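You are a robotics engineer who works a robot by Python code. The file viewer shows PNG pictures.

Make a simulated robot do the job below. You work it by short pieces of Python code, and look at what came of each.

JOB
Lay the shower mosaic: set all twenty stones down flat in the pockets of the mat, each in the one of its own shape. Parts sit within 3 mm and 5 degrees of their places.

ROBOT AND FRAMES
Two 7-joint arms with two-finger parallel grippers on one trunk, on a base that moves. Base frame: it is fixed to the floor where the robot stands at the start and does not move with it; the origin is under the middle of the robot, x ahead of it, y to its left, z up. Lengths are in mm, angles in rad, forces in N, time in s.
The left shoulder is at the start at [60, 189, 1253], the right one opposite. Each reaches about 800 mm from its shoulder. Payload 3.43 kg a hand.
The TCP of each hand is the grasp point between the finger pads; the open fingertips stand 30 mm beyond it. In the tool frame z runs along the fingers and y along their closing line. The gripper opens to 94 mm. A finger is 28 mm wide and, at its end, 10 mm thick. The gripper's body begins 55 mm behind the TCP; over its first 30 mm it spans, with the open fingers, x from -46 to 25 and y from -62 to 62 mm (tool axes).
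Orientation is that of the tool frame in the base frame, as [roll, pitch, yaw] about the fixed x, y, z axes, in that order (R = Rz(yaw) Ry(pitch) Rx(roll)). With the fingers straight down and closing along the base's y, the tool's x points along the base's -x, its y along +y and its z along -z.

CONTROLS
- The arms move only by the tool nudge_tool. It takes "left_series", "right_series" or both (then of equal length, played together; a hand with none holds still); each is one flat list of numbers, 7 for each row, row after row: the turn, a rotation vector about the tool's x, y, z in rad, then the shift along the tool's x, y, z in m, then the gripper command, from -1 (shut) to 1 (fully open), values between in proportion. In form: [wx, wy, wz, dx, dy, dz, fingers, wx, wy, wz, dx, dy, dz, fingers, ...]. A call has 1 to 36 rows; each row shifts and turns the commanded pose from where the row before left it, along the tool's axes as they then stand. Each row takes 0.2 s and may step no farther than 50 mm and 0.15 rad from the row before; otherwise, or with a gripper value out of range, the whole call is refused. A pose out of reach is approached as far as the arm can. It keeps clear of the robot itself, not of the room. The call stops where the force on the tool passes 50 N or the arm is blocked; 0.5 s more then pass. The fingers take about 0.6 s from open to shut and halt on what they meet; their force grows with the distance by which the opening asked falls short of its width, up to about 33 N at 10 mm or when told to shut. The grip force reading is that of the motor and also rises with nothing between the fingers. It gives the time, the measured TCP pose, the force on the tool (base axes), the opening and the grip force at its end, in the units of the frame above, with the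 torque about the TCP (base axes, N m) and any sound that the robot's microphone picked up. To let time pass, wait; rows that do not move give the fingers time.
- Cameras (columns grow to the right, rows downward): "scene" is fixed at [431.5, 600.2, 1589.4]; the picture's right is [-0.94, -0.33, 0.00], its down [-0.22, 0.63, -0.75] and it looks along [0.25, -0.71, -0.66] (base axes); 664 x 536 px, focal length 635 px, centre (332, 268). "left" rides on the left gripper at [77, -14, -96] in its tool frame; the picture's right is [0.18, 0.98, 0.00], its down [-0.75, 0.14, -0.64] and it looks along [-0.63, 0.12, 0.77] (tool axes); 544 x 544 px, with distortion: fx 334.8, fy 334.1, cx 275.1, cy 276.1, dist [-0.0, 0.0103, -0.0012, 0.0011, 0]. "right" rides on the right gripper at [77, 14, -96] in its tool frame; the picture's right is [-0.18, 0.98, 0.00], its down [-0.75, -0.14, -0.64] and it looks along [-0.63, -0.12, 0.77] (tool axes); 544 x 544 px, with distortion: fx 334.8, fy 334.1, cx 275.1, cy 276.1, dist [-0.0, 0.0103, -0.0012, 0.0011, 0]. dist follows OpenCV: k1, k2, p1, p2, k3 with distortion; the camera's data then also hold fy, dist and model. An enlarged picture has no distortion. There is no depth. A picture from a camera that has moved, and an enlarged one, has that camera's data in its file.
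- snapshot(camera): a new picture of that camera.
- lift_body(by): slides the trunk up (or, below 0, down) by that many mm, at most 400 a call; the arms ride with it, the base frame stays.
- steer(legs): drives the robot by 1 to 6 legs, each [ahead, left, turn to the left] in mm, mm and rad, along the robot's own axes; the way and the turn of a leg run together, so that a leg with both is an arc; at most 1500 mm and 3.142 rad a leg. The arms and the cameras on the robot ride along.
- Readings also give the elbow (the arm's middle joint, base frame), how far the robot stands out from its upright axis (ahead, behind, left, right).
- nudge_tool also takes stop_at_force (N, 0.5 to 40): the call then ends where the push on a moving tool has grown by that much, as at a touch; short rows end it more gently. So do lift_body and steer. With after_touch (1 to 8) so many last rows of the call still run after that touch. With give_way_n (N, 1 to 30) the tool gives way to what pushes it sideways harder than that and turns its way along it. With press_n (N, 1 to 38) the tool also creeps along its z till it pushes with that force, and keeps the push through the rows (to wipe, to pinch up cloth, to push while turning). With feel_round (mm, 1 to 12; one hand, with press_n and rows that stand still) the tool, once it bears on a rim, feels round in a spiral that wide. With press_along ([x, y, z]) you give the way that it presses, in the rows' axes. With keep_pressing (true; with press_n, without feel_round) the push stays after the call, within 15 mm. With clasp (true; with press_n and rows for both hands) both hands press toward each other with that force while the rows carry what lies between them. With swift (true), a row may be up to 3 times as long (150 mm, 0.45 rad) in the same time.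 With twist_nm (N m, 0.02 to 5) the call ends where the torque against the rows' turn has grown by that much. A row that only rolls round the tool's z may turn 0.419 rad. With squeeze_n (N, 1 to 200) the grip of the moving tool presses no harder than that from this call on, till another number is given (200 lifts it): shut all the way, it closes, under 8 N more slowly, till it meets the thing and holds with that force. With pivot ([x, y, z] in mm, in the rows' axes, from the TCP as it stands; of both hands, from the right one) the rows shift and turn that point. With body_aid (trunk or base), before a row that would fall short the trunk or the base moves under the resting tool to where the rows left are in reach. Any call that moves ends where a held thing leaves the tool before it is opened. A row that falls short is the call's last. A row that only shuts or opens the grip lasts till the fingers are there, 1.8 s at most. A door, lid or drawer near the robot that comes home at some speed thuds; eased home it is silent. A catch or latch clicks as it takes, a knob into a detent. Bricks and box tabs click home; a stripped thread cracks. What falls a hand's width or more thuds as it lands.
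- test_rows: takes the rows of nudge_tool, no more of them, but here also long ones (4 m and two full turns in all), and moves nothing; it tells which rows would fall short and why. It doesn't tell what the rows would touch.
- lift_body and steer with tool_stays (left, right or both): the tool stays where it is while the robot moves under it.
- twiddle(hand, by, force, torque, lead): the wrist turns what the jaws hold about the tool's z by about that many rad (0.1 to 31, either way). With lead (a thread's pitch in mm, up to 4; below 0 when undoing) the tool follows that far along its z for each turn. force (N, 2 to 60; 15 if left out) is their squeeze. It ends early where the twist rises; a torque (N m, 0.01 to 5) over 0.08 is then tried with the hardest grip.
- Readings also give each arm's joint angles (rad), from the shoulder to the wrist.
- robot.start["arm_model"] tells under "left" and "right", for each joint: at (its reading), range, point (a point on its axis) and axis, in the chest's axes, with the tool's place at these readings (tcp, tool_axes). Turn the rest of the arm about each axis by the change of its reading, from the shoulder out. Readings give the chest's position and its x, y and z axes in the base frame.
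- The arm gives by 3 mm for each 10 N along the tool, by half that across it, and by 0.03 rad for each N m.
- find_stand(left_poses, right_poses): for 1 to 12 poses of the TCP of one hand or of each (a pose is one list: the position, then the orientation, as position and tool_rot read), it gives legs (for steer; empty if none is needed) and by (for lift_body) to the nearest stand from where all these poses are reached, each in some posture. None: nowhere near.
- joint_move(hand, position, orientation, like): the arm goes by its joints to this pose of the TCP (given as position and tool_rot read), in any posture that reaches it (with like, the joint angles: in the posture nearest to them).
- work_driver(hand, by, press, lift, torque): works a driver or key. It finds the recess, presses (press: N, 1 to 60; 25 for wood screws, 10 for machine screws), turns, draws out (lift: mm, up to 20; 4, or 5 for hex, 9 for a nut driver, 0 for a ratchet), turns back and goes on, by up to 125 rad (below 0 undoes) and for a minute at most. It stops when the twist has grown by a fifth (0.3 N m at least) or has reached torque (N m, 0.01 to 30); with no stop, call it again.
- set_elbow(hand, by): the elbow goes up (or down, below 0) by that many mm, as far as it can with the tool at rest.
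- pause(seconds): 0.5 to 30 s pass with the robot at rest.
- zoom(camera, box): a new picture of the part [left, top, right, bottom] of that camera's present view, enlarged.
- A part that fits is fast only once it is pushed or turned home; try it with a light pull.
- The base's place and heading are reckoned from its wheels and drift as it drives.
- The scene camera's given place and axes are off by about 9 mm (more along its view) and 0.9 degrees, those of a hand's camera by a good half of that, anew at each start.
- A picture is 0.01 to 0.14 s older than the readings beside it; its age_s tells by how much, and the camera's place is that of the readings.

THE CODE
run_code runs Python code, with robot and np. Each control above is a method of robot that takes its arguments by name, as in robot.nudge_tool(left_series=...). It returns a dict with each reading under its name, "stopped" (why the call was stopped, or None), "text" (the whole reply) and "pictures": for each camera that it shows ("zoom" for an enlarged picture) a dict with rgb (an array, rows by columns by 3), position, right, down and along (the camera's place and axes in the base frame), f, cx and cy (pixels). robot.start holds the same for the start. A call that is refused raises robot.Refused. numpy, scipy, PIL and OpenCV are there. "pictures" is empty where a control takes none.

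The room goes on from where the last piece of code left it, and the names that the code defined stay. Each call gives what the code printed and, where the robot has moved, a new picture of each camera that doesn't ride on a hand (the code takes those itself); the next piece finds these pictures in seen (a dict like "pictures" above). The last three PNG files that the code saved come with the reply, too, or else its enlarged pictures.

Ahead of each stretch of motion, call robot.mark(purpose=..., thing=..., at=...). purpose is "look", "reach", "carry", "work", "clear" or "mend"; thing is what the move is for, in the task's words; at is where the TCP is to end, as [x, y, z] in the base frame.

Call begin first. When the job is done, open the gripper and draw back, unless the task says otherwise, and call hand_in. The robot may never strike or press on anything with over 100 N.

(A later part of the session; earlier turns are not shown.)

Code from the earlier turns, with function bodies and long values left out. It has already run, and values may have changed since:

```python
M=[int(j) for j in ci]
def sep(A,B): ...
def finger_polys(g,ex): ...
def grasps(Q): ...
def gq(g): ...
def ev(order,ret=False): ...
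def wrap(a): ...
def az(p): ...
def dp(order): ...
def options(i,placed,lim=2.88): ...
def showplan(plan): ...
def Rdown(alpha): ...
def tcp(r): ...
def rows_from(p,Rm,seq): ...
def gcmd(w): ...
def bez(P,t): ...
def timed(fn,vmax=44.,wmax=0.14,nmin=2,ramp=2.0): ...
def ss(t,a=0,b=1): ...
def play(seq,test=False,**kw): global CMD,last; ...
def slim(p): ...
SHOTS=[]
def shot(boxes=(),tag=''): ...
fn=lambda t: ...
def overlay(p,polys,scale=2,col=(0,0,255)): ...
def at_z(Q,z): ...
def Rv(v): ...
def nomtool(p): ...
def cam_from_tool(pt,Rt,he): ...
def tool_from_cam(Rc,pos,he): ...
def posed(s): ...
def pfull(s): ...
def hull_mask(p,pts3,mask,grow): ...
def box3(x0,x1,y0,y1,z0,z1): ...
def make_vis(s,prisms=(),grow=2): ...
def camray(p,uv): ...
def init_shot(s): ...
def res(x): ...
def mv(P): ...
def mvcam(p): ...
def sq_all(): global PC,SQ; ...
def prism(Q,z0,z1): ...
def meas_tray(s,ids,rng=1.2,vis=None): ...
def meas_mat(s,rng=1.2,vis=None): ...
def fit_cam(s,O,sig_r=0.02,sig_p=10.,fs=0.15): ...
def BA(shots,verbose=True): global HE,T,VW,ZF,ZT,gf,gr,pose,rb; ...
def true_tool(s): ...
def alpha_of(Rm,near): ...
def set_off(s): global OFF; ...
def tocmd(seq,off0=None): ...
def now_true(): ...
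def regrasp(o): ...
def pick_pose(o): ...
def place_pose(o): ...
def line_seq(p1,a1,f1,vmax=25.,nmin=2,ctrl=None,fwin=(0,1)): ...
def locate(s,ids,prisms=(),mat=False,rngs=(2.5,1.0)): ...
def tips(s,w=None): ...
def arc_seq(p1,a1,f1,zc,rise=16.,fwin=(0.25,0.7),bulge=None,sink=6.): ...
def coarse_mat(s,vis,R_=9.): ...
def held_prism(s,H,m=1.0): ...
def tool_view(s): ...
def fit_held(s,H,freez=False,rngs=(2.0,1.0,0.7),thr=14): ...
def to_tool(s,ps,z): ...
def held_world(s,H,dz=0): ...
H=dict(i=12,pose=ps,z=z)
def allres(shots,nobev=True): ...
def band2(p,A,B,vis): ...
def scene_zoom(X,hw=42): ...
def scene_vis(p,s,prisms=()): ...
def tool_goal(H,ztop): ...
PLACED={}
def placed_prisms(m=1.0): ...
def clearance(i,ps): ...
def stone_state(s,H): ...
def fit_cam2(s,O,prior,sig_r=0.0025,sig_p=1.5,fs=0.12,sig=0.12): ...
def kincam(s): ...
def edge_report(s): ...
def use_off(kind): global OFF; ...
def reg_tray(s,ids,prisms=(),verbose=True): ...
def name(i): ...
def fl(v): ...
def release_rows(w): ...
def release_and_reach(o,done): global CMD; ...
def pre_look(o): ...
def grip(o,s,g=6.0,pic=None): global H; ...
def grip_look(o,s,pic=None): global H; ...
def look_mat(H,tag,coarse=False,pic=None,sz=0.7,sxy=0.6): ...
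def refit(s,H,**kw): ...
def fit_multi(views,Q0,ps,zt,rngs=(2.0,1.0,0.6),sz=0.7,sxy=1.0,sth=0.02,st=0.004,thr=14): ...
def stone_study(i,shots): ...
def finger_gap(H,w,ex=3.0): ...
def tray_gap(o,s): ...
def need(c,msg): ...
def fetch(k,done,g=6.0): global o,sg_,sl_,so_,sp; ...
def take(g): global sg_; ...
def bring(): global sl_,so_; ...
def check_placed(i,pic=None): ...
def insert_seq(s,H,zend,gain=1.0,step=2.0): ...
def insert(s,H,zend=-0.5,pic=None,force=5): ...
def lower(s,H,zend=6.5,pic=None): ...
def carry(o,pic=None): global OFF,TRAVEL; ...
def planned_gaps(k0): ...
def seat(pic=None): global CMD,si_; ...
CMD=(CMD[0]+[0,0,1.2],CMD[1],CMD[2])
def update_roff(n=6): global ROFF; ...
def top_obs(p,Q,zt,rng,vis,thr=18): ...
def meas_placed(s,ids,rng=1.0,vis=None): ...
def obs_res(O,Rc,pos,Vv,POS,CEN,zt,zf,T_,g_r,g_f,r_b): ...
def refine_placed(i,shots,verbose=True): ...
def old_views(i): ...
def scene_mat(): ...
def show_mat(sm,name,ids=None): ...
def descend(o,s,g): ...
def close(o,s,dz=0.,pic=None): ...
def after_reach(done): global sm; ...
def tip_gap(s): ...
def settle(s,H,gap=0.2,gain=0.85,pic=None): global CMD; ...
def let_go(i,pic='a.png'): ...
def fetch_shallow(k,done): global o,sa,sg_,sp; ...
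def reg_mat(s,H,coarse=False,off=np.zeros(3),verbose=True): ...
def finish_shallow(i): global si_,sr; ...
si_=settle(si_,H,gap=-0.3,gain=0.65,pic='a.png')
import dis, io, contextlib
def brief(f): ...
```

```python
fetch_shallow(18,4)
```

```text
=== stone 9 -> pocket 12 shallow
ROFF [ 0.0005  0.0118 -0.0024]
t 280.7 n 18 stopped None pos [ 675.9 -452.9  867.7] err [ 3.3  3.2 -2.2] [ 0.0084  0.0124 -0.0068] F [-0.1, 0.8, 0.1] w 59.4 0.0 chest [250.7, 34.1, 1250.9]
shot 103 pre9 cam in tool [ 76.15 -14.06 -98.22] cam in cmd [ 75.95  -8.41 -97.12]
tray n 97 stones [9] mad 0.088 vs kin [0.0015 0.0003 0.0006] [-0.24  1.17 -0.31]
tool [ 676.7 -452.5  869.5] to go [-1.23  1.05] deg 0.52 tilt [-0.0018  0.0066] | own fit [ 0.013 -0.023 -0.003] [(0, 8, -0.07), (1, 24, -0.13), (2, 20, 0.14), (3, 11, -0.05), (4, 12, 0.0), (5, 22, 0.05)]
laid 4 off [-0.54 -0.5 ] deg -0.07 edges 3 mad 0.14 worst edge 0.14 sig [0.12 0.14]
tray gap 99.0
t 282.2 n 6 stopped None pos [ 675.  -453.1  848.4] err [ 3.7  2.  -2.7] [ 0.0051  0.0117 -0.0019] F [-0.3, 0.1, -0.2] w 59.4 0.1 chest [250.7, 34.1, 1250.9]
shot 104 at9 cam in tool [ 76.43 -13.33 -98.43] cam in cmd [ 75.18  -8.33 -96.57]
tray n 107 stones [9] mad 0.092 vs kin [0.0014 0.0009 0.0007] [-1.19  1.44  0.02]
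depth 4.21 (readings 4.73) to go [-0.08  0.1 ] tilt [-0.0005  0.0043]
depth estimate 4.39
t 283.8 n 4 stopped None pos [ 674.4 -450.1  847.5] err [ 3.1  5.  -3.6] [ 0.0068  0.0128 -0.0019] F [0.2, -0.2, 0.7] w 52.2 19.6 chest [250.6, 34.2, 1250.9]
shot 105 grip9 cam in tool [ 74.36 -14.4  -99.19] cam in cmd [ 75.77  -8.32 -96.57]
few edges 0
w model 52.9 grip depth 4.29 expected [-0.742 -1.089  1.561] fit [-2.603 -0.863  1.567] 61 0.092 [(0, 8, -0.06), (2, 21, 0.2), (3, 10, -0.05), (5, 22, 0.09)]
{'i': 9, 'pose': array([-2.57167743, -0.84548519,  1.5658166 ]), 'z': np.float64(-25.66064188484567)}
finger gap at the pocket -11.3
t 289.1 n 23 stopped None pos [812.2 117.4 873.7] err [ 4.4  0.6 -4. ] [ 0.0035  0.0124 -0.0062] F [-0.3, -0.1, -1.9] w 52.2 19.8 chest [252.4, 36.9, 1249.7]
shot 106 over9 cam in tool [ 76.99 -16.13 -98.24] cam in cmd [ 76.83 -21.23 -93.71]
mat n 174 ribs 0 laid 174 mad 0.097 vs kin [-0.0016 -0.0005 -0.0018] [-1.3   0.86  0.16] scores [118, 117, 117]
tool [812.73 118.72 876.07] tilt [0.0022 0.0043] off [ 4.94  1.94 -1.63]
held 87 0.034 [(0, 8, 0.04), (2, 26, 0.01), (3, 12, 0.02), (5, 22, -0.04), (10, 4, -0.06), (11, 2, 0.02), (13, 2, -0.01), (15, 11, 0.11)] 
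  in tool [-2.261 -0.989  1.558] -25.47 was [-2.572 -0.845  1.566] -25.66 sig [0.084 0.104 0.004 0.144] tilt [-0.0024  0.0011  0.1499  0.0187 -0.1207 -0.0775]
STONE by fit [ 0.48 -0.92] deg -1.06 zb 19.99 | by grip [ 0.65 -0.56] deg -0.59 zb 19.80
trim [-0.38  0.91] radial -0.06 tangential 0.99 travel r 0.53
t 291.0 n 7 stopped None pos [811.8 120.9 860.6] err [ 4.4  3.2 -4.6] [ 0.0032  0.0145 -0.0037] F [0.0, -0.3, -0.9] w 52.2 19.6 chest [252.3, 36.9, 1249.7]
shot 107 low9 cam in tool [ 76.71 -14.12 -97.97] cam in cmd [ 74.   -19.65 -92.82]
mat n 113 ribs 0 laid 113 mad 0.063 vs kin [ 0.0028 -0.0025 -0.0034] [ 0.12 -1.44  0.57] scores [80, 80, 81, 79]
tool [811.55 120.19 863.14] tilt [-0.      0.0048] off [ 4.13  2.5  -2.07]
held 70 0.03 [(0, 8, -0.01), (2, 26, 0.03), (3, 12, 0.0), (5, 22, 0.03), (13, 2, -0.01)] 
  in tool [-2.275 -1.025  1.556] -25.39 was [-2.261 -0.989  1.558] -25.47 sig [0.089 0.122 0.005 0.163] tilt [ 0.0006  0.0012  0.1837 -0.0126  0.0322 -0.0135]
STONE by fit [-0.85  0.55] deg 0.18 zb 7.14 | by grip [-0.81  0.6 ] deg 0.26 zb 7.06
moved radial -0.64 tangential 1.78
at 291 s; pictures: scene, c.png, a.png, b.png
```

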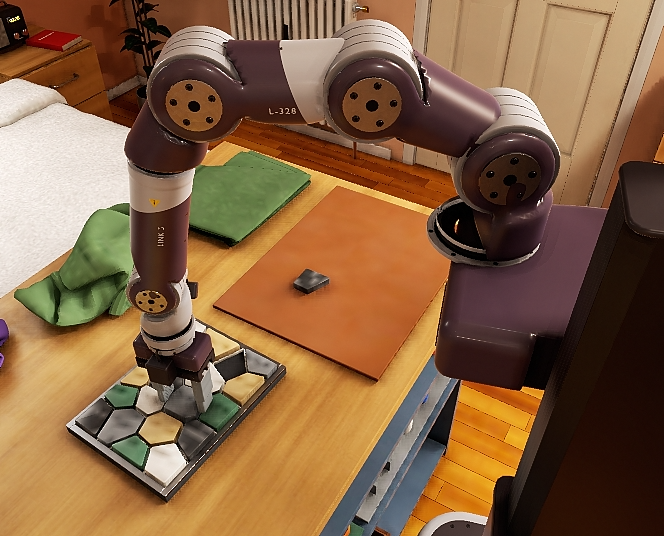

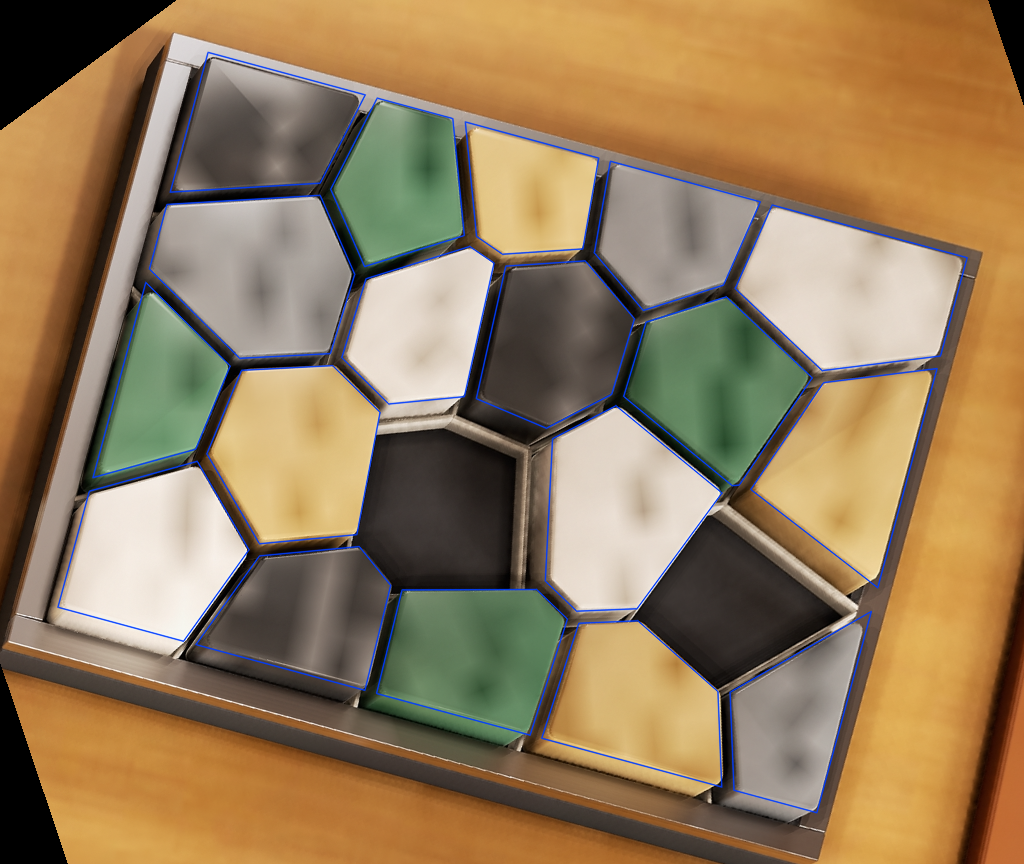

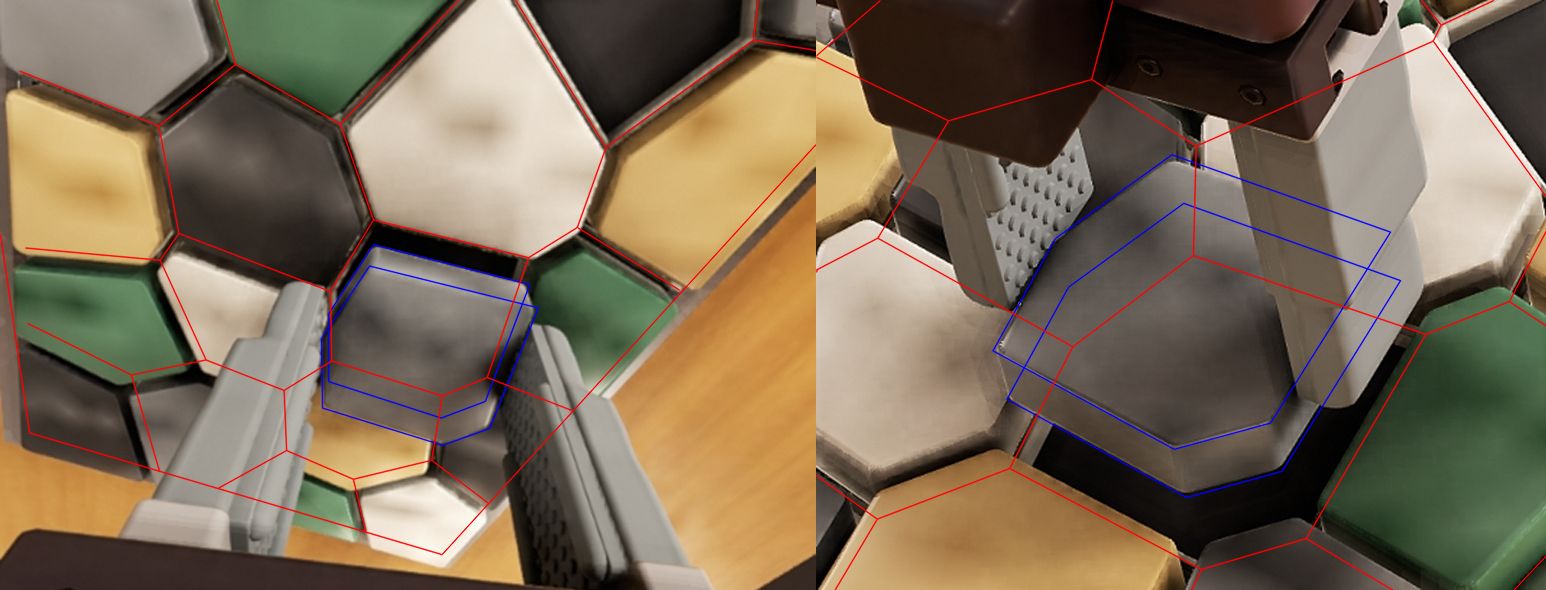

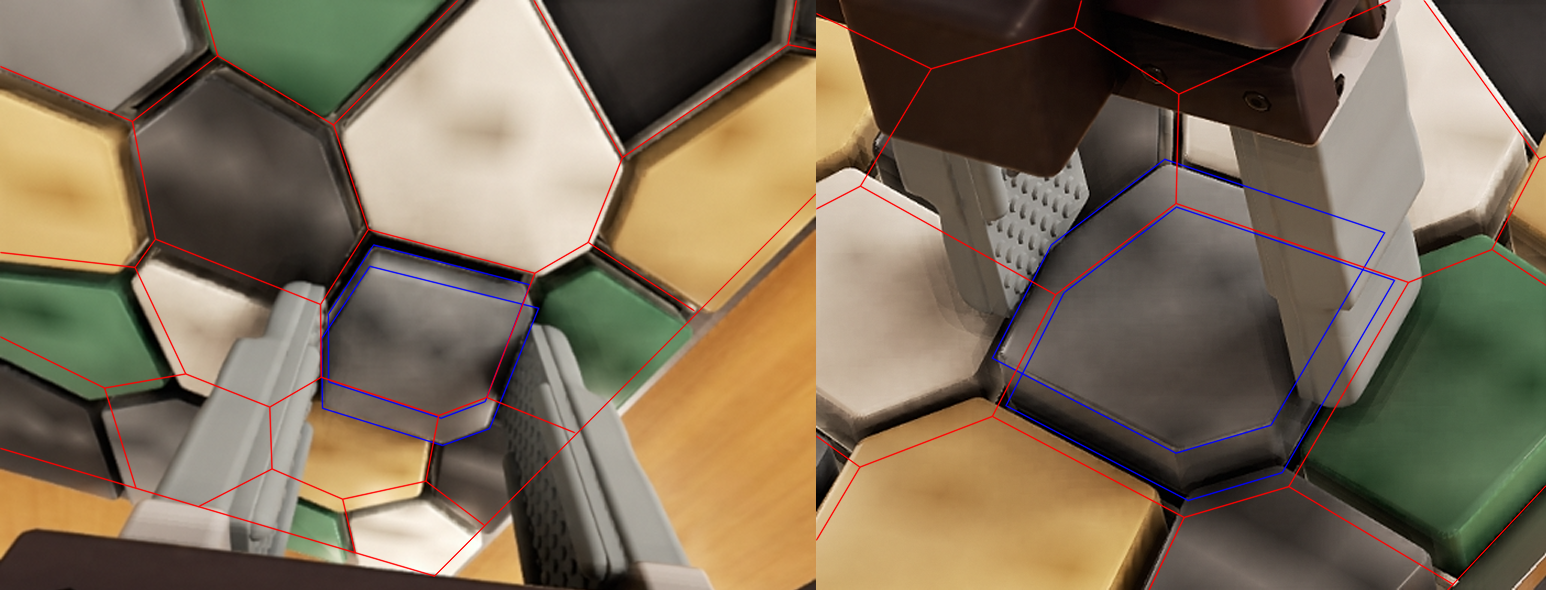

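```python
finish_shallow(9)
```

```text
trim [ 0.56 -0.43] down 2.37
t 292.2 n 5 stopped None pos [813.5 119.7 859.6] err [ 5.5  2.4 -3.2] [ 0.0032  0.0145 -0.0005] F [1.3, -0.3, -0.4] w 52.2 20.2 chest [252.4, 36.9, 1249.7]
shot 108 in9 cam in tool [ 76.4  -13.83 -97.87] cam in cmd [ 74.43 -20.72 -94.08]
mat n 105 ribs 0 laid 105 mad 0.057 vs kin [ 0.0008 -0.0004  0.0002] [-0.16 -0.1  -0.12] scores [77, 76, 77, 76]
tool [812.66 120.59 861.32] tilt [-0.0003  0.0043] off [ 4.68  3.33 -1.52]
held 70 0.012 [(0, 8, 0.01), (2, 26, 0.0), (3, 12, 0.0), (5, 22, 0.01), (13, 2, 0.01)] 
  in tool [-2.267 -1.03   1.556] -25.37 was [-2.261 -0.989  1.558] -25.47 sig [0.084 0.102 0.005 0.132] tilt [ 1.000e-04  1.000e-03  1.813e-01  6.000e-03 -1.540e-02  6.500e-03]
STONE by fit [0.25 0.93] deg 0.19 zb 5.34 | by grip [0.29 0.99] deg 0.26 zb 5.24
tip gap 0.25
Traceback (most recent call last):
  File "code96", line 1, in <module>
    finish_shallow(9)
    ~~~~~~~~~~~~~~^^^
  File "code85", line 5, in finish_shallow
    need(np.linalg.norm(d)<0.9 and abs(th)<0.015 and zb<5.6 and si_['mad']<0.15,'centred');sr=let_go(i)
    ~~~~^^^^^^^^^^^^^^^^^^^^^^^^^^^^^^^^^^^^^^^^^^^^^^^^^^^^^^^^^^^^^^^^^^^^^^^^^^^^^^^^^^
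RuntimeError: check failed: centred
at 292 s; pictures: scene, b.png
```

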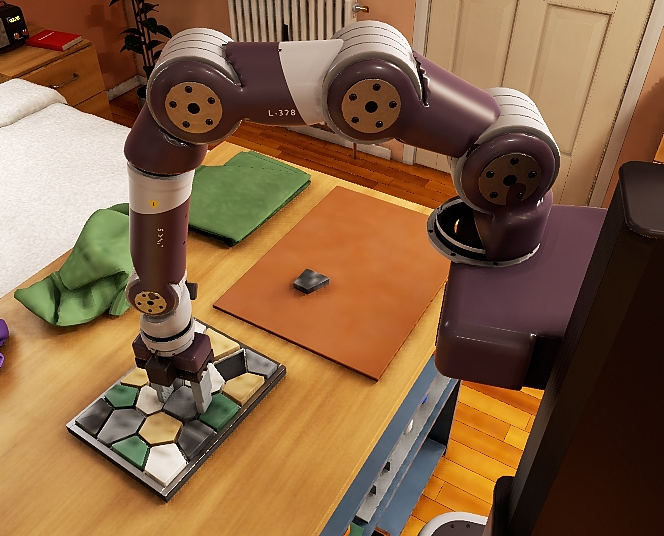

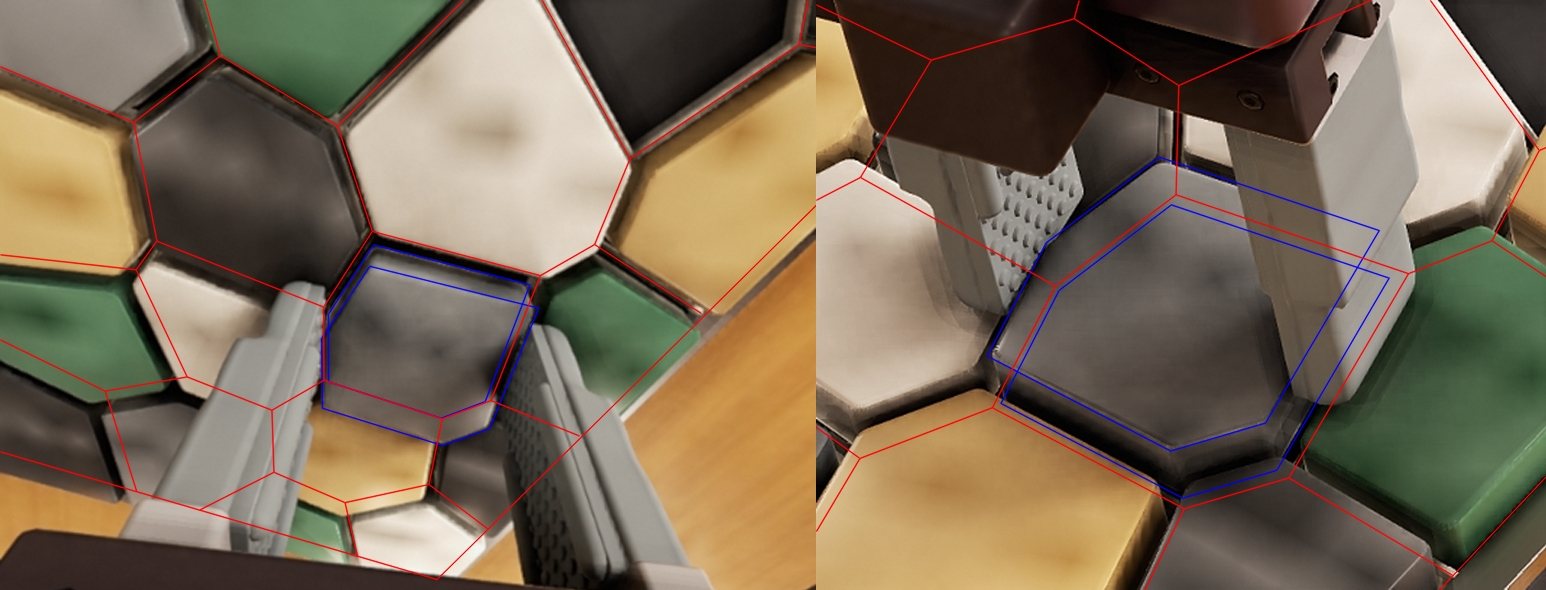

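```python
si_=settle(si_,H,gap=-0.4,gain=0.65,pic='b.png')
d,th,zb=stone_state(si_,H)[:3]
print(d,th,zb)
if np.linalg.norm(d)<0.9 and abs(th)<0.015 and zb<5.4: sr=let_go(9)
```

```text
trim [-0.2  -0.64] down 0.65
t 293.4 n 5 stopped None pos [813.  119.6 858.9] err [ 5.2  3.  -3.3] [0.0033 0.0145 0.0025] F [-0.3, -0.3, -0.8] w 52.2 19.4 chest [252.3, 36.9, 1249.7]
shot 109 in9 cam in tool [ 76.8  -14.02 -98.07] cam in cmd [ 74.22 -20.84 -94.23]
mat n 106 ribs 0 laid 106 mad 0.061 vs kin [ 0.0008 -0.0005  0.0002] [-0.22 -0.16 -0.08] scores [73, 72, 72, 73]
tool [812.3  120.03 860.86] tilt [-0.0003  0.0043] off [ 4.51  3.41 -1.33]
held 70 0.006 [(0, 8, 0.03), (2, 26, 0.0), (3, 12, 0.01), (5, 22, -0.01), (13, 2, 0.01)] 
  in tool [-2.237 -1.046  1.556] -25.38 was [-2.261 -0.989  1.558] -25.47 sig [0.083 0.101 0.005 0.132] tilt [-0.0009  0.0006  0.1637  0.0123 -0.0316  0.0132]
STONE by fit [-0.13  0.34] deg 0.19 zb 4.87 | by grip [-0.07  0.43] deg 0.26 zb 4.78
tip gap -0.21
[-0.07335233  0.42566413] 0.004590032057623539 4.777991067344942
t 294.4 n 3 stopped None pos [813.  119.3 858.9] err [ 5.2  2.7 -3.3] [ 0.0043  0.0165 -0.0035] F [0.4, 0.3, 0.1] w 57.8 0.0 chest [252.2, 36.9, 1249.7]
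shot 110 out9 cam in tool [ 77.23 -15.08 -99.18] cam in cmd [ 75.14 -21.64 -95.22]
mat n 99 ribs 0 laid 99 mad 0.052 vs kin [0.0006 0.0003 0.0006] [-1.23  0.36 -1.15] scores [69, 69, 70, 69]
laid 9 off [-0.05  0.38] deg -0.05 edges 6 mad 0.04 worst edge 0.18 sig [0.07 0.09]
at 294 s; pictures: scene, b.png, a.png
```

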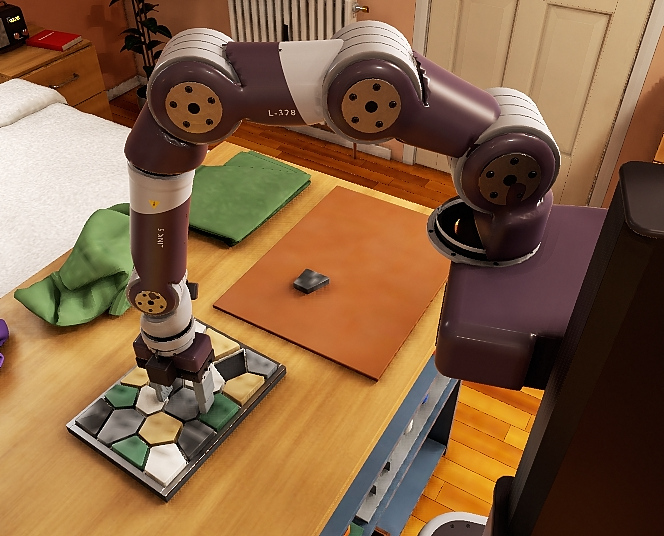

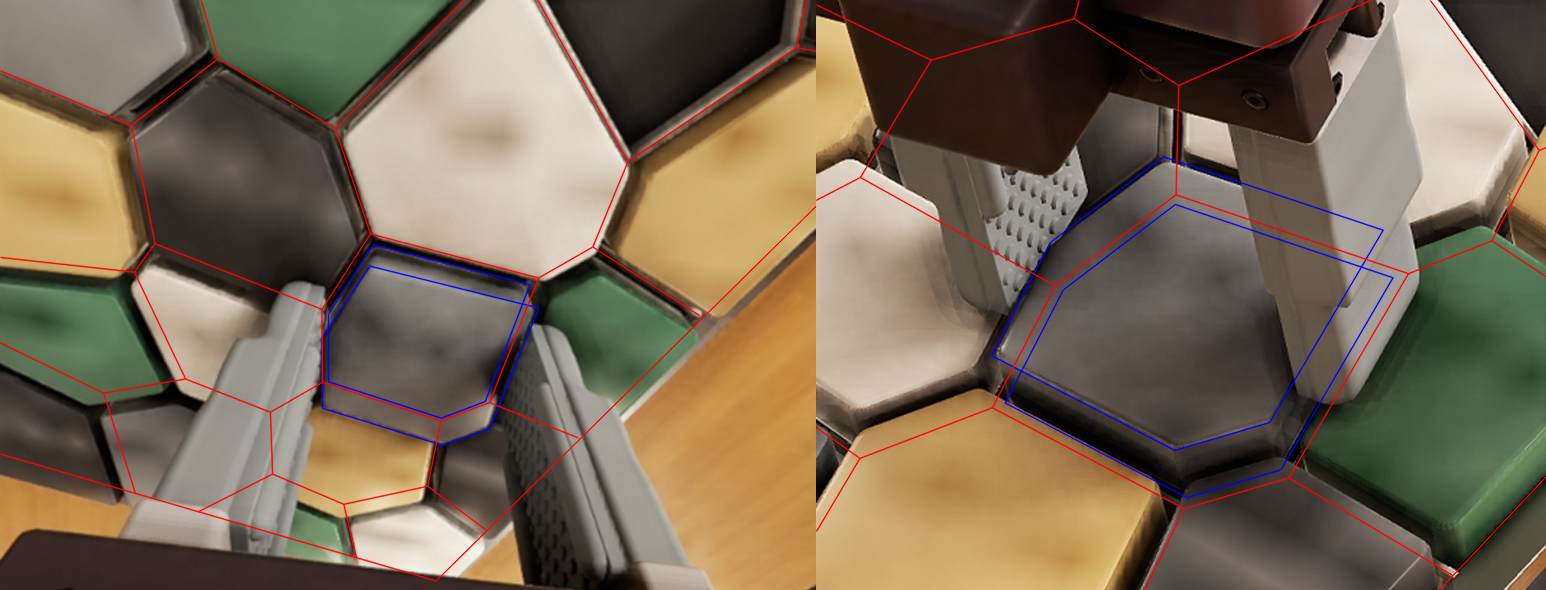

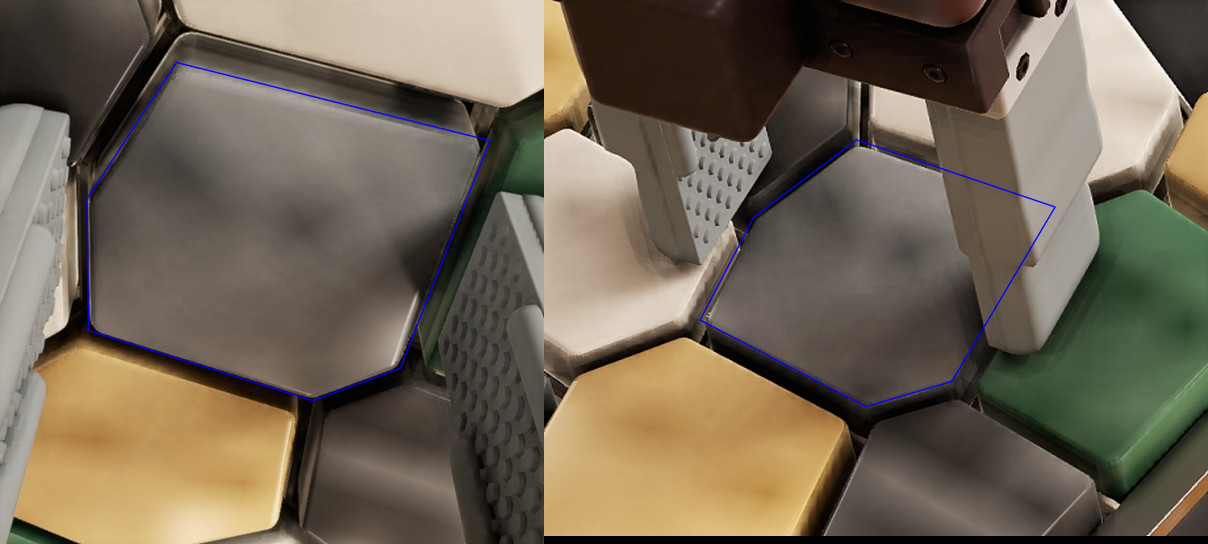

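```python
s_test=dict(SHOTS[105]) if SHOTS[105].get('name','grip9') else None
print(reg_tray(s_test,[]))
fetch_shallow(19,9)
```

```text
few edges 0
None
=== stone 6 -> pocket 14 shallow
ROFF [ 0.0051  0.0123 -0.0044]
t 297.8 n 13 stopped None pos [ 733.1 -209.1  867.7] err [ 3.4  3.1 -1.4] [0.0039 0.0088 0.0016] F [-0.5, -0.6, -0.7] w 57.2 0.0 chest [251.0, 35.6, 1250.1]
shot 111 pre6 cam in tool [ 75.88 -14.55 -96.72] cam in cmd [ 71.19 -16.51 -95.3 ]
tray n 106 stones [6] mad 0.052 vs kin [-0.0002  0.0003  0.0006] [-0.29 -0.24  0.03]
tool [ 733.6 -208.2  868.3] to go [-0.34  0.16] deg 0.01 tilt [ 0.005  -0.0029] | own fit [-0.016 -0.018 -0.004] [(0, 18, -0.12), (1, 32, 0.0), (2, 30, -0.0), (4, 26, 0.0)]
laid 9 off [-0.11  0.38] deg 0.07 edges 3 mad 0.04 worst edge 0.46 sig [0.12 0.12]
tray gap 99.0
t 299.1 n 6 stopped None pos [ 732.9 -208.9  848.8] err [ 3.5  3.2 -2.8] [0.0039 0.0088 0.0014] F [0.3, -0.2, 0.2] w 57.2 0.0 chest [251.1, 35.6, 1250.1]
shot 112 at6 cam in tool [ 76.51 -14.51 -99.23] cam in cmd [ 71.72 -16.56 -96.42]
tray n 108 stones [6] mad 0.094 vs kin [0.0004 0.     0.0004] [ 0.18  0.72 -0.68]
depth 3.68 (readings 4.33) to go [-0.22 -0.66] tilt [ 0.0047 -0.0011]
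depth estimate 3.90
t 300.5 n 4 stopped None pos [ 732.8 -209.1  848.8] err [ 3.4  3.  -2.8] [ 0.0039  0.0088 -0.0026] F [0.6, 0.1, 0.0] w 47.5 21.4 chest [251.0, 35.5, 1250.1]
shot 113 grip6 cam in tool [ 76.4  -14.9  -99.12] cam in cmd [ 71.88 -16.67 -96.32]
few edges 0
w model 48.5 grip depth 3.09 expected [-8.015 -4.467  1.053] fit [-8.051 -3.473  1.054] 78 0.092 [(0, 18, 0.1), (1, 8, 0.4), (2, 31, 0.15), (4, 21, 0.0)]
{'i': 6, 'pose': array([-7.69683232, -3.50924179,  1.04869887]), 'z': np.float64(-26.503338072754026)}
finger gap at the pocket -14.6
t 303.4 n 13 stopped None pos [787.9  27.3 875.9] err [ 4.2  4.2 -2.9] [ 0.0011  0.0093 -0.0043] F [0.3, 0.2, -0.6] w 47.5 20.8 chest [251.5, 36.4, 1249.8]
shot 114 over6 cam in tool [ 77.48 -14.2  -97.61] cam in cmd [ 76.5  -20.31 -94.18]
mat n 165 ribs 0 laid 145 mad 0.159 vs kin [-0.0006  0.0015 -0.0002] [-0.04  0.97  0.22] scores [77, 78, 78]
tool [787.45  27.84 877.65] tilt [ 0.0032 -0.0036] off [ 3.73  4.74 -1.11]
held 116 0.045 [(0, 18, -0.1), (1, 7, -0.07), (2, 31, 0.01), (4, 22, -0.02), (10, 9, -0.05), (11, 6, 0.09), (12, 11, -0.0), (14, 12, 0.05)] 
  in tool [-7.341 -3.719  1.049] -26.27 was [-7.697 -3.509  1.049] -26.5 sig [0.079 0.084 0.002 0.133] tilt [-0.0029 -0.0007  0.0073  0.1452  0.0763  0.1065]
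STONE by fit [-0.83  1.96] deg -0.26 zb 20.72 | by grip [-0.78  2.33] deg -0.29 zb 20.48
trim [ 0.7  -0.89] radial 0.61 tangential -0.96 travel r 0.32
t 305.0 n 7 stopped None pos [791.   24.8 862.4] err [ 6.6  2.6 -3.1] [ 0.0003  0.0125 -0.0009] F [0.5, 0.0, -0.4] w 47.5 21.2 chest [251.4, 36.4, 1249.8]
shot 115 low6 cam in tool [ 74.98 -15.31 -97.84] cam in cmd [ 76.67 -23.27 -93.98]
mat n 98 ribs 0 laid 86 mad 0.109 vs kin [-0.0019  0.0005  0.0002] [-1.61 -1.31  0.84] scores [57, 57, 57, 57]
tool [788.8   25.72 864.9 ] tilt [ 0.001  -0.0051] off [ 4.38  3.52 -0.63]
held 105 0.133 [(0, 16, 0.0), (1, 9, 0.03), (2, 33, 0.48), (4, 19, 0.26), (11, 6, 0.05), (12, 10, -0.01), (14, 12, 0.04)] 
  in tool [-7.008 -3.671  1.054] -26.65 was [-7.341 -3.719  1.049] -26.27 sig [0.095 0.103 0.003 0.128] tilt [ 0.     -0.0009  0.2426  0.1803  0.1017 -0.0577]
STONE by fit [ 0.64 -0.51] deg 0.47 zb 7.60 | by grip [ 0.44 -0.31] deg 0.18 zb 7.98
moved radial 1.13 tangential -2.24
at 305 s; pictures: scene, c.png, a.png, b.png
```

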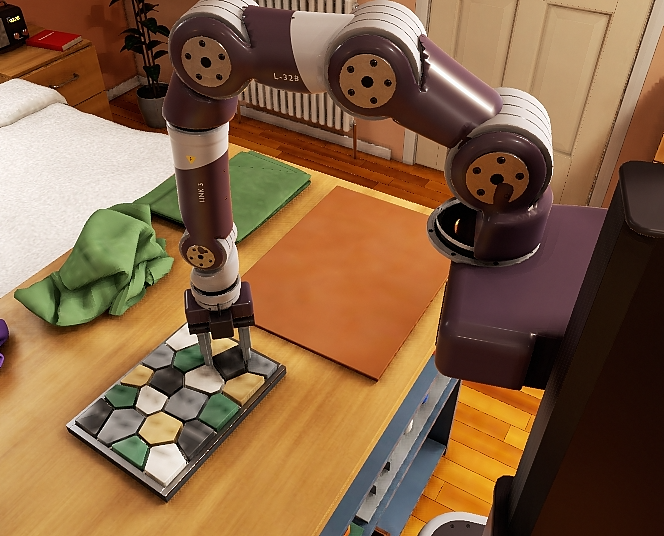

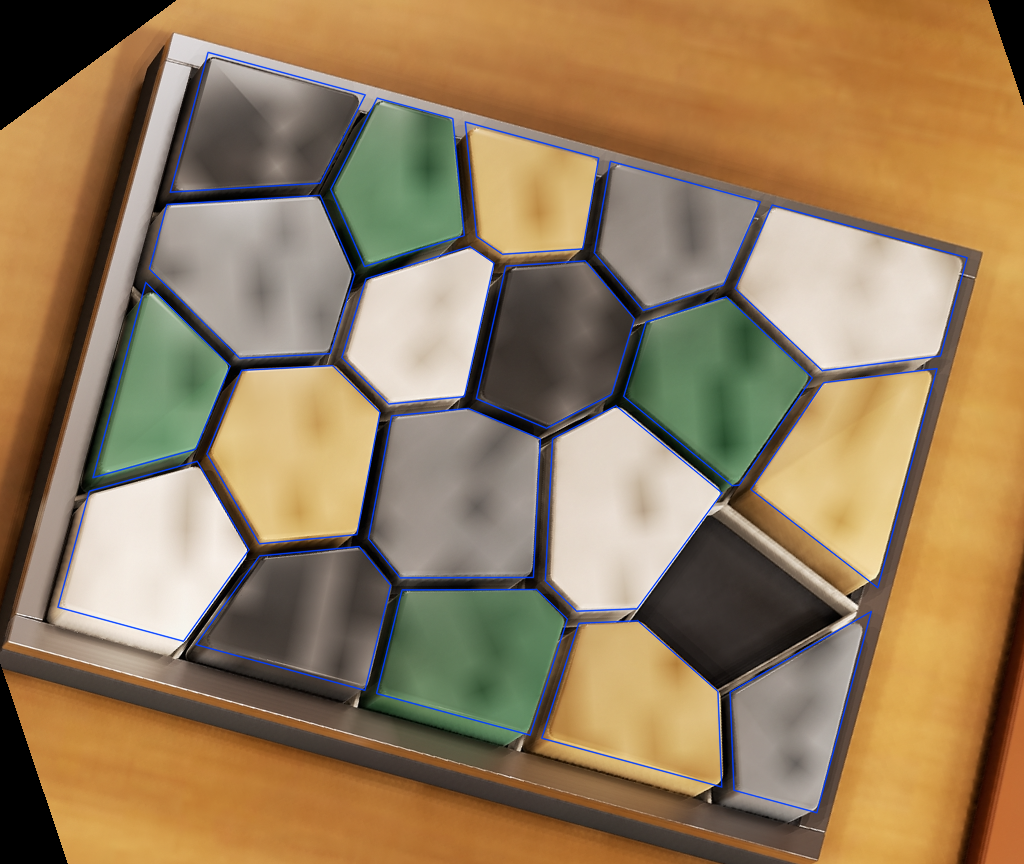

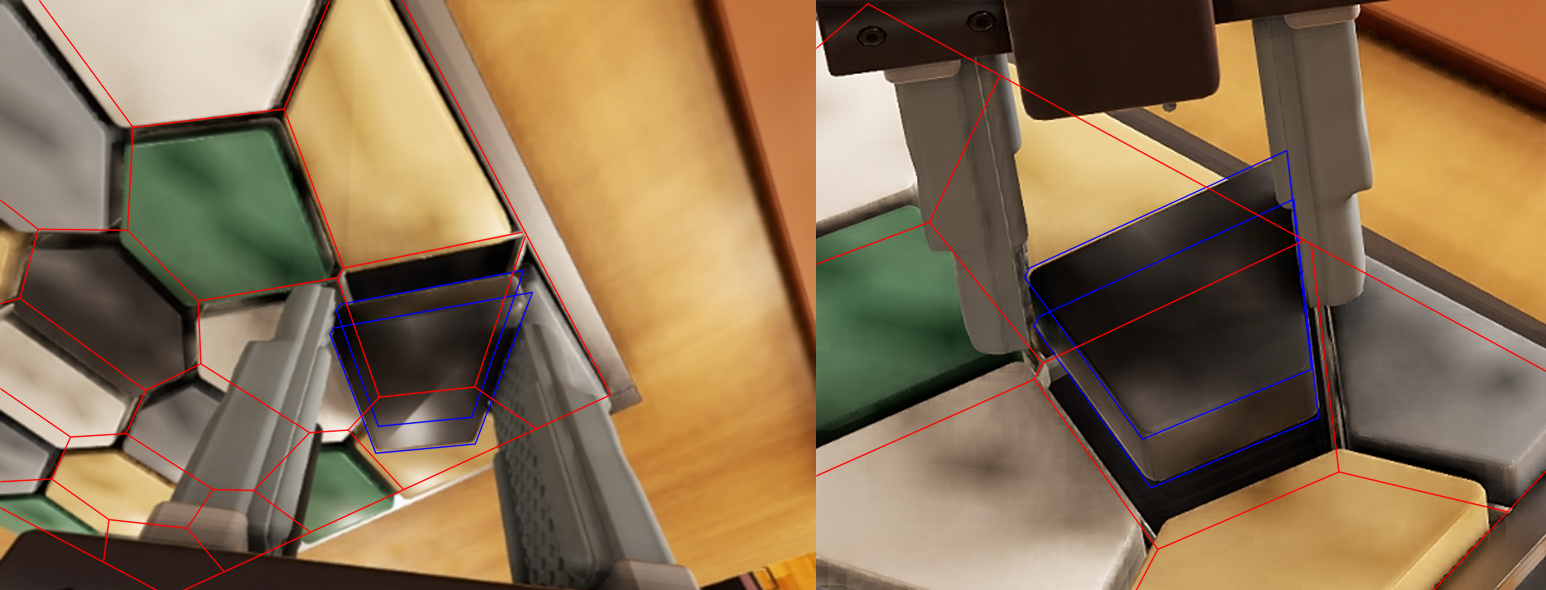

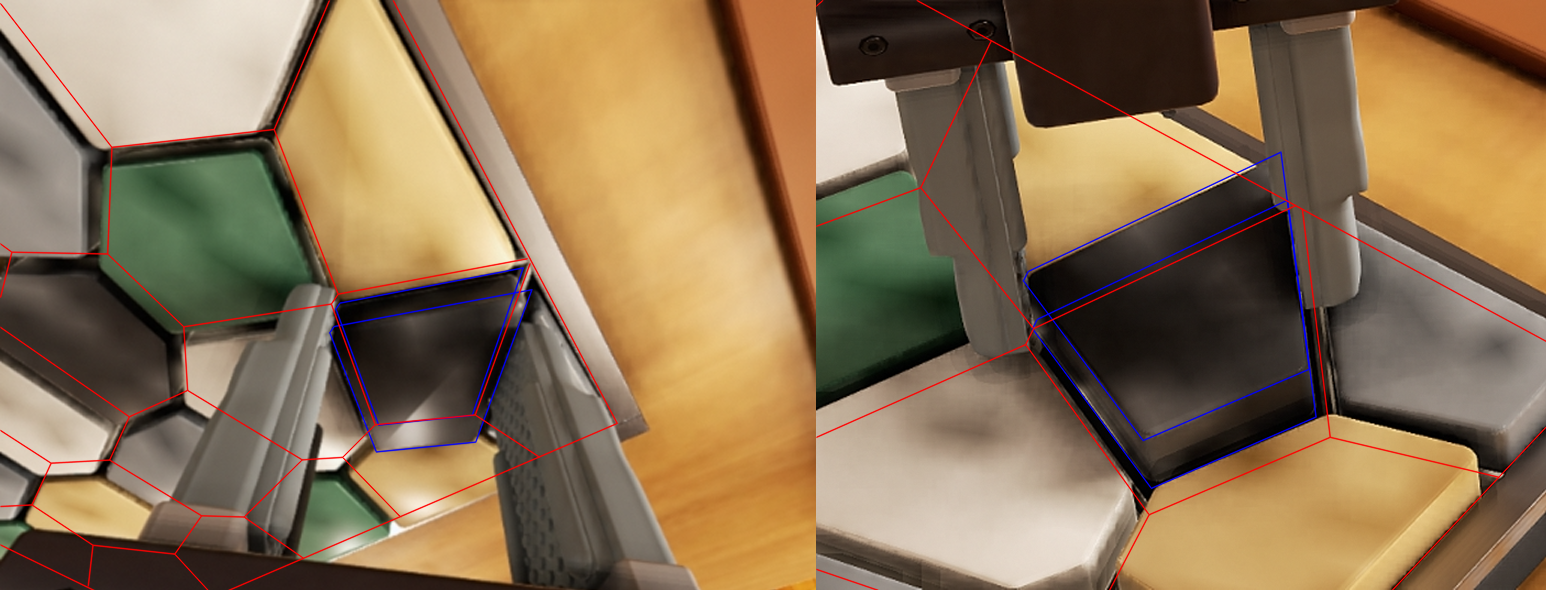

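```python
finish_shallow(6)
```

```text
trim [-0.18  0.12] down 4.13
t 306.2 n 5 stopped None pos [788.4  25.5 858.2] err [ 4.2  3.2 -3.2] [0.0003 0.0125 0.0004] F [0.4, 0.4, -2.1] w 47.5 21.4 chest [251.4, 36.4, 1249.8]
shot 116 in6 cam in tool [ 77.   -14.6  -98.53] cam in cmd [ 76.95 -20.86 -94.62]
mat n 103 ribs 0 laid 92 mad 0.163 vs kin [-0.0004 -0.0005 -0.0005] [-0.4  -0.01  0.2 ] scores [48, 47, 47, 48]
tool [787.97  25.87 860.83] tilt [ 0.0029 -0.0023] off [ 3.73  3.54 -0.57]
held 82 0.081 [(0, 12, 0.08), (1, 7, -0.03), (2, 33, 0.06), (4, 16, -0.13), (11, 5, 0.04), (12, 9, 0.05)] 
  in tool [-7.266 -3.687  1.051] -26.09 was [-7.341 -3.719  1.049] -26.27 sig [0.078 0.09  0.003 0.117] tilt [-0.0017  0.0015  0.0916  0.1234  0.0489  0.1877]
STONE by fit [-0.29 -0.08] deg 0.30 zb 4.08 | by grip [-0.32 -0.06] deg 0.20 zb 3.91
tip gap -0.24
Traceback (most recent call last):
  File "code99", line 1, in <module>
    finish_shallow(6)
    ~~~~~~~~~~~~~~^^^
  File "code85", line 5, in finish_shallow
    need(np.linalg.norm(d)<0.9 and abs(th)<0.015 and zb<5.6 and si_['mad']<0.15,'centred');sr=let_go(i)
    ~~~~^^^^^^^^^^^^^^^^^^^^^^^^^^^^^^^^^^^^^^^^^^^^^^^^^^^^^^^^^^^^^^^^^^^^^^^^^^^^^^^^^^
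RuntimeError: check failed: centred
at 306 s; pictures: scene, b.png
```

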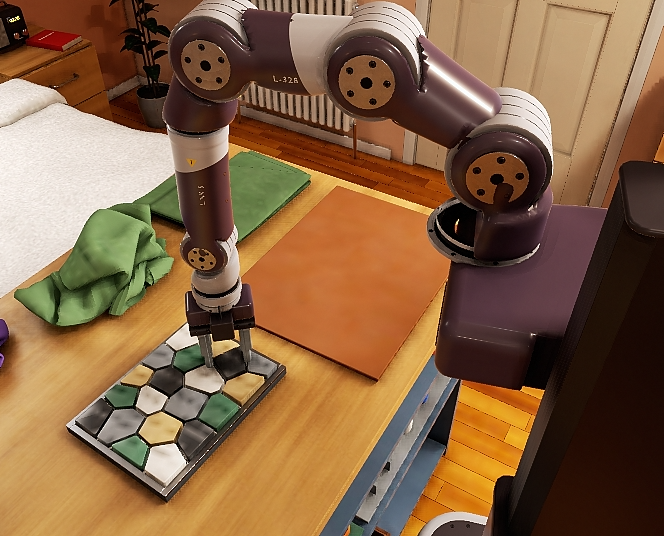

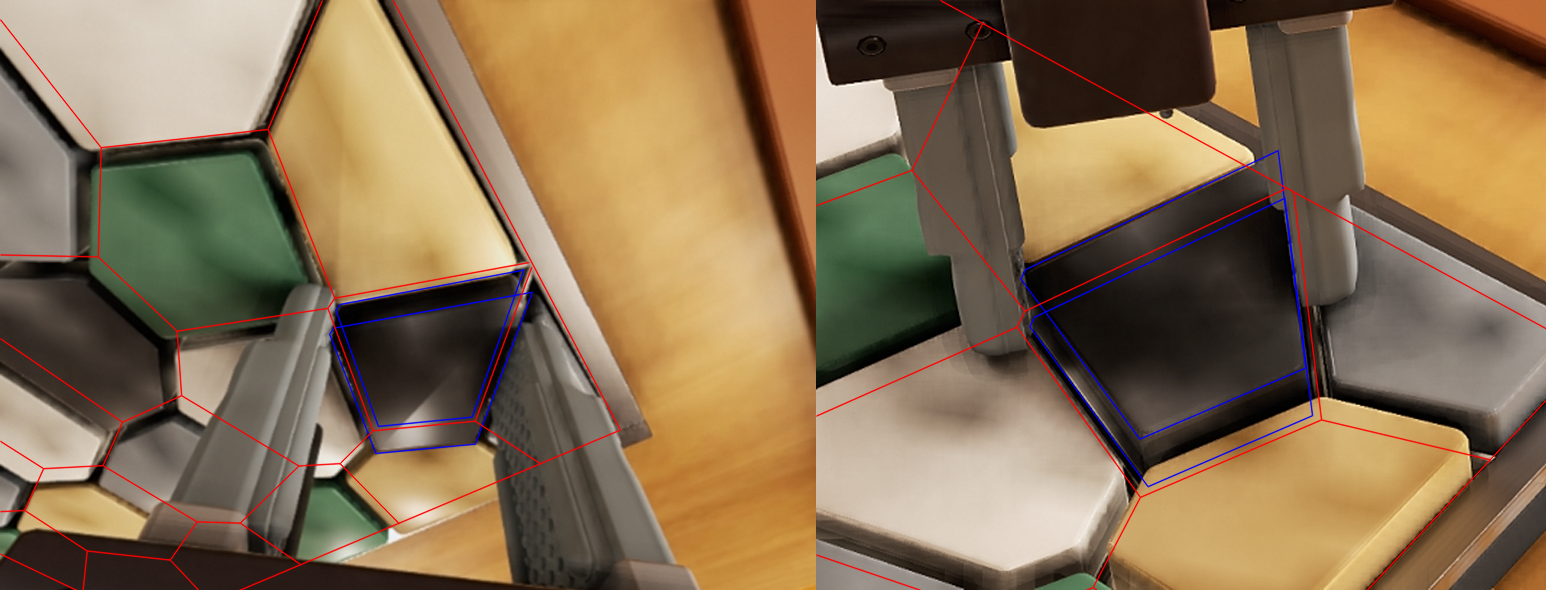

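```python
sr=let_go(6)
```

```text
t 307.2 n 3 stopped None pos [789.4  24.4 858.9] err [ 5.2  2.1 -2.5] [0.0003 0.0125 0.0004] F [-0.9, 0.1, 0.3] w 53.0 0.0 chest [251.3, 36.5, 1249.8]
shot 117 out6 cam in tool [ 75.95 -14.98 -97.94] cam in cmd [ 77.35 -21.55 -94.71]
mat n 95 ribs 0 laid 84 mad 0.152 vs kin [ 0.0005 -0.0012  0.0011] [-0.88 -0.4  -0.22] scores [44, 44, 44, 43]
laid 6 off [-0.33  0.26] deg 0.08 edges 4 mad 0.07 worst edge 0.13 sig [0.09 0.11]
at 307 s; pictures: scene, a.png
```

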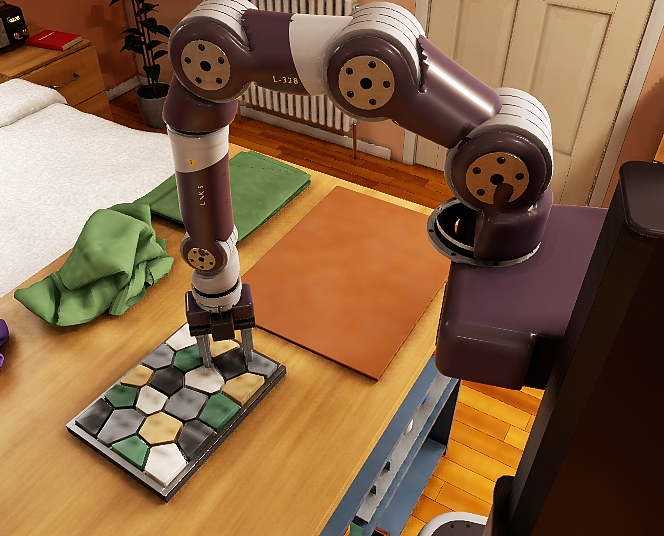

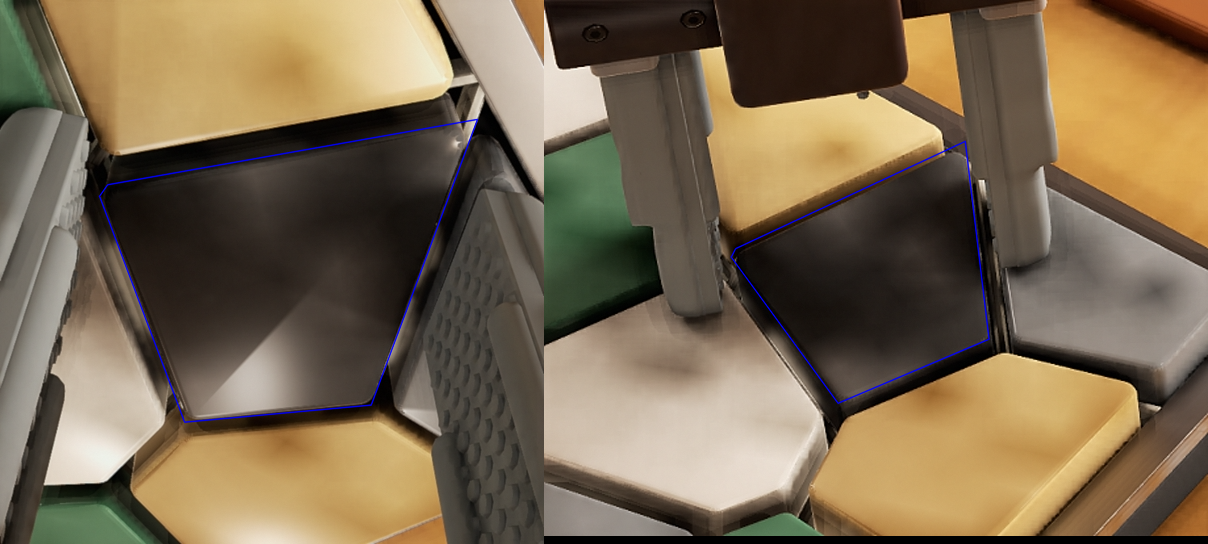

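```python
p0=np.array(CMD[0],float);R0=CMD[1];g0=CMD[2]
dd=np.array([-60.,-110.,130.])
fr=[(0,0.05),(0,0.18),(0.06,0.40),(0.22,0.63),(0.46,0.82),(0.72,0.94),(0.91,0.99),(1,1),(1,1)]
gs=[0,0,0.2,0.45,0.7,0.9,1,1,1]
seq=[(p0+dd*np.array([a,a,b]),R0,g0+(1-g0)*k) for (a,b),k in zip(fr,gs)]
t=play(seq,test=True);print(t)
need('every row' in t,'reach')
robot.mark(purpose='clear',thing='the last stone and the mat',at=[float(x) for x in (now_true()[0]+dd).round()])
r=play(seq)
sm=scene_mat();show_mat(sm,'a.png')
P_before={i:np.array(v) for i,v in PLACED.items()}
for i in sorted(PLACED): refine_placed(i,[(sm,None)])
print(len(PLACED), sorted(M[i] for i in PLACED))
```

```text
every row is in reach
t 309.3 n 9 stopped None pos [730.6 -82.5 989.7] err [ 6.4  5.2 -1.7] [ 0.0037  0.0108 -0.0016] F [-0.4, -1.0, -0.1] w 93.4 0.2 chest [251.0, 36.0, 1249.8]
laid 0 off [ 0.13 -0.42] deg -0.18 edges 3 mad 0.17 worst edge 0.19 sig [0.11 0.14]
laid 1 off [-0.29 -0.11] deg -0.11 edges 3 mad 0.05 worst edge 0.14 sig [0.12 0.11]
laid 2 off [-0.37  1.01] deg -0.03 edges 2 mad 0.05 worst edge 0.06 sig [0.12 0.12]
laid 3 off [-0.41 -0.44] deg 0.04 edges 3 mad 0.17 worst edge 0.34 sig [0.18 0.12]
laid 4 off [-0.53 -0.5 ] deg -0.07 edges 3 mad 0.15 worst edge 0.16 sig [0.13 0.14]
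laid 5 off [-0.83  0.04] deg 0.09 edges 2 mad 0.09 worst edge 0.18 sig [0.16 0.11]
laid 6 off [-0.26  0.2 ] deg 0.02 edges 1 mad 0.01 worst edge 0.01 sig [0.32 0.4 ]
laid 7 off [0.05 0.83] deg -0.05 edges 2 mad 0.05 worst edge 0.06 sig [0.14 0.13]
laid 8 off [-0.22 -0.51] deg -0.01 edges 3 mad 0.05 worst edge 0.38 sig [0.14 0.14]
laid 9 off [-0.11  0.38] deg 0.07 edges 3 mad 0.04 worst edge 0.46 sig [0.12 0.12]
laid 10 off [-0.27  0.25] deg -0.01 edges 2 mad 0.01 worst edge 0.01 sig [0.12 0.12]
laid 11 off [-0.08  0.66] deg 0.06 edges 3 mad 0.07 worst edge 0.10 sig [0.11 0.12]
laid 12 off [-0.99 -0.07] deg -0.13 edges 3 mad 0.04 worst edge 0.10 sig [0.11 0.1 ]
laid 13 off [-0.2   0.13] deg 0.08 edges 2 mad 0.01 worst edge 0.00 sig [0.15 0.1 ]
laid 14 off [0.13 0.49] deg 0.20 edges 1 mad 0.15 worst edge 0.15 sig [0.48 0.2 ]
laid 15 off [-0.22  0.02] deg 0.16 edges 2 mad 0.05 worst edge 0.00 sig [0.13 0.14]
laid 16 off [ 0.23 -0.13] deg -0.09 edges 3 mad 0.04 worst edge 0.06 sig [0.1 0.1]
laid 17 off [-0.26  0.68] deg -0.09 edges 3 mad 0.11 worst edge 0.34 sig [0.13 0.12]
laid 18 off [-0.73  0.69] deg 0.04 edges 2 mad 0.05 worst edge 0.05 sig [0.12 0.14]
laid 19 off [-0.02 -0.03] deg -0.02 edges 3 mad 0.17 worst edge 0.76 sig [0.12 0.17]
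20 [0, 1, 2, 3, 4, 5, 6, 7, 8, 9, 10, 11, 12, 13, 14, 15, 16, 17, 18, 19]
at 309 s; pictures: scene, a.png
```

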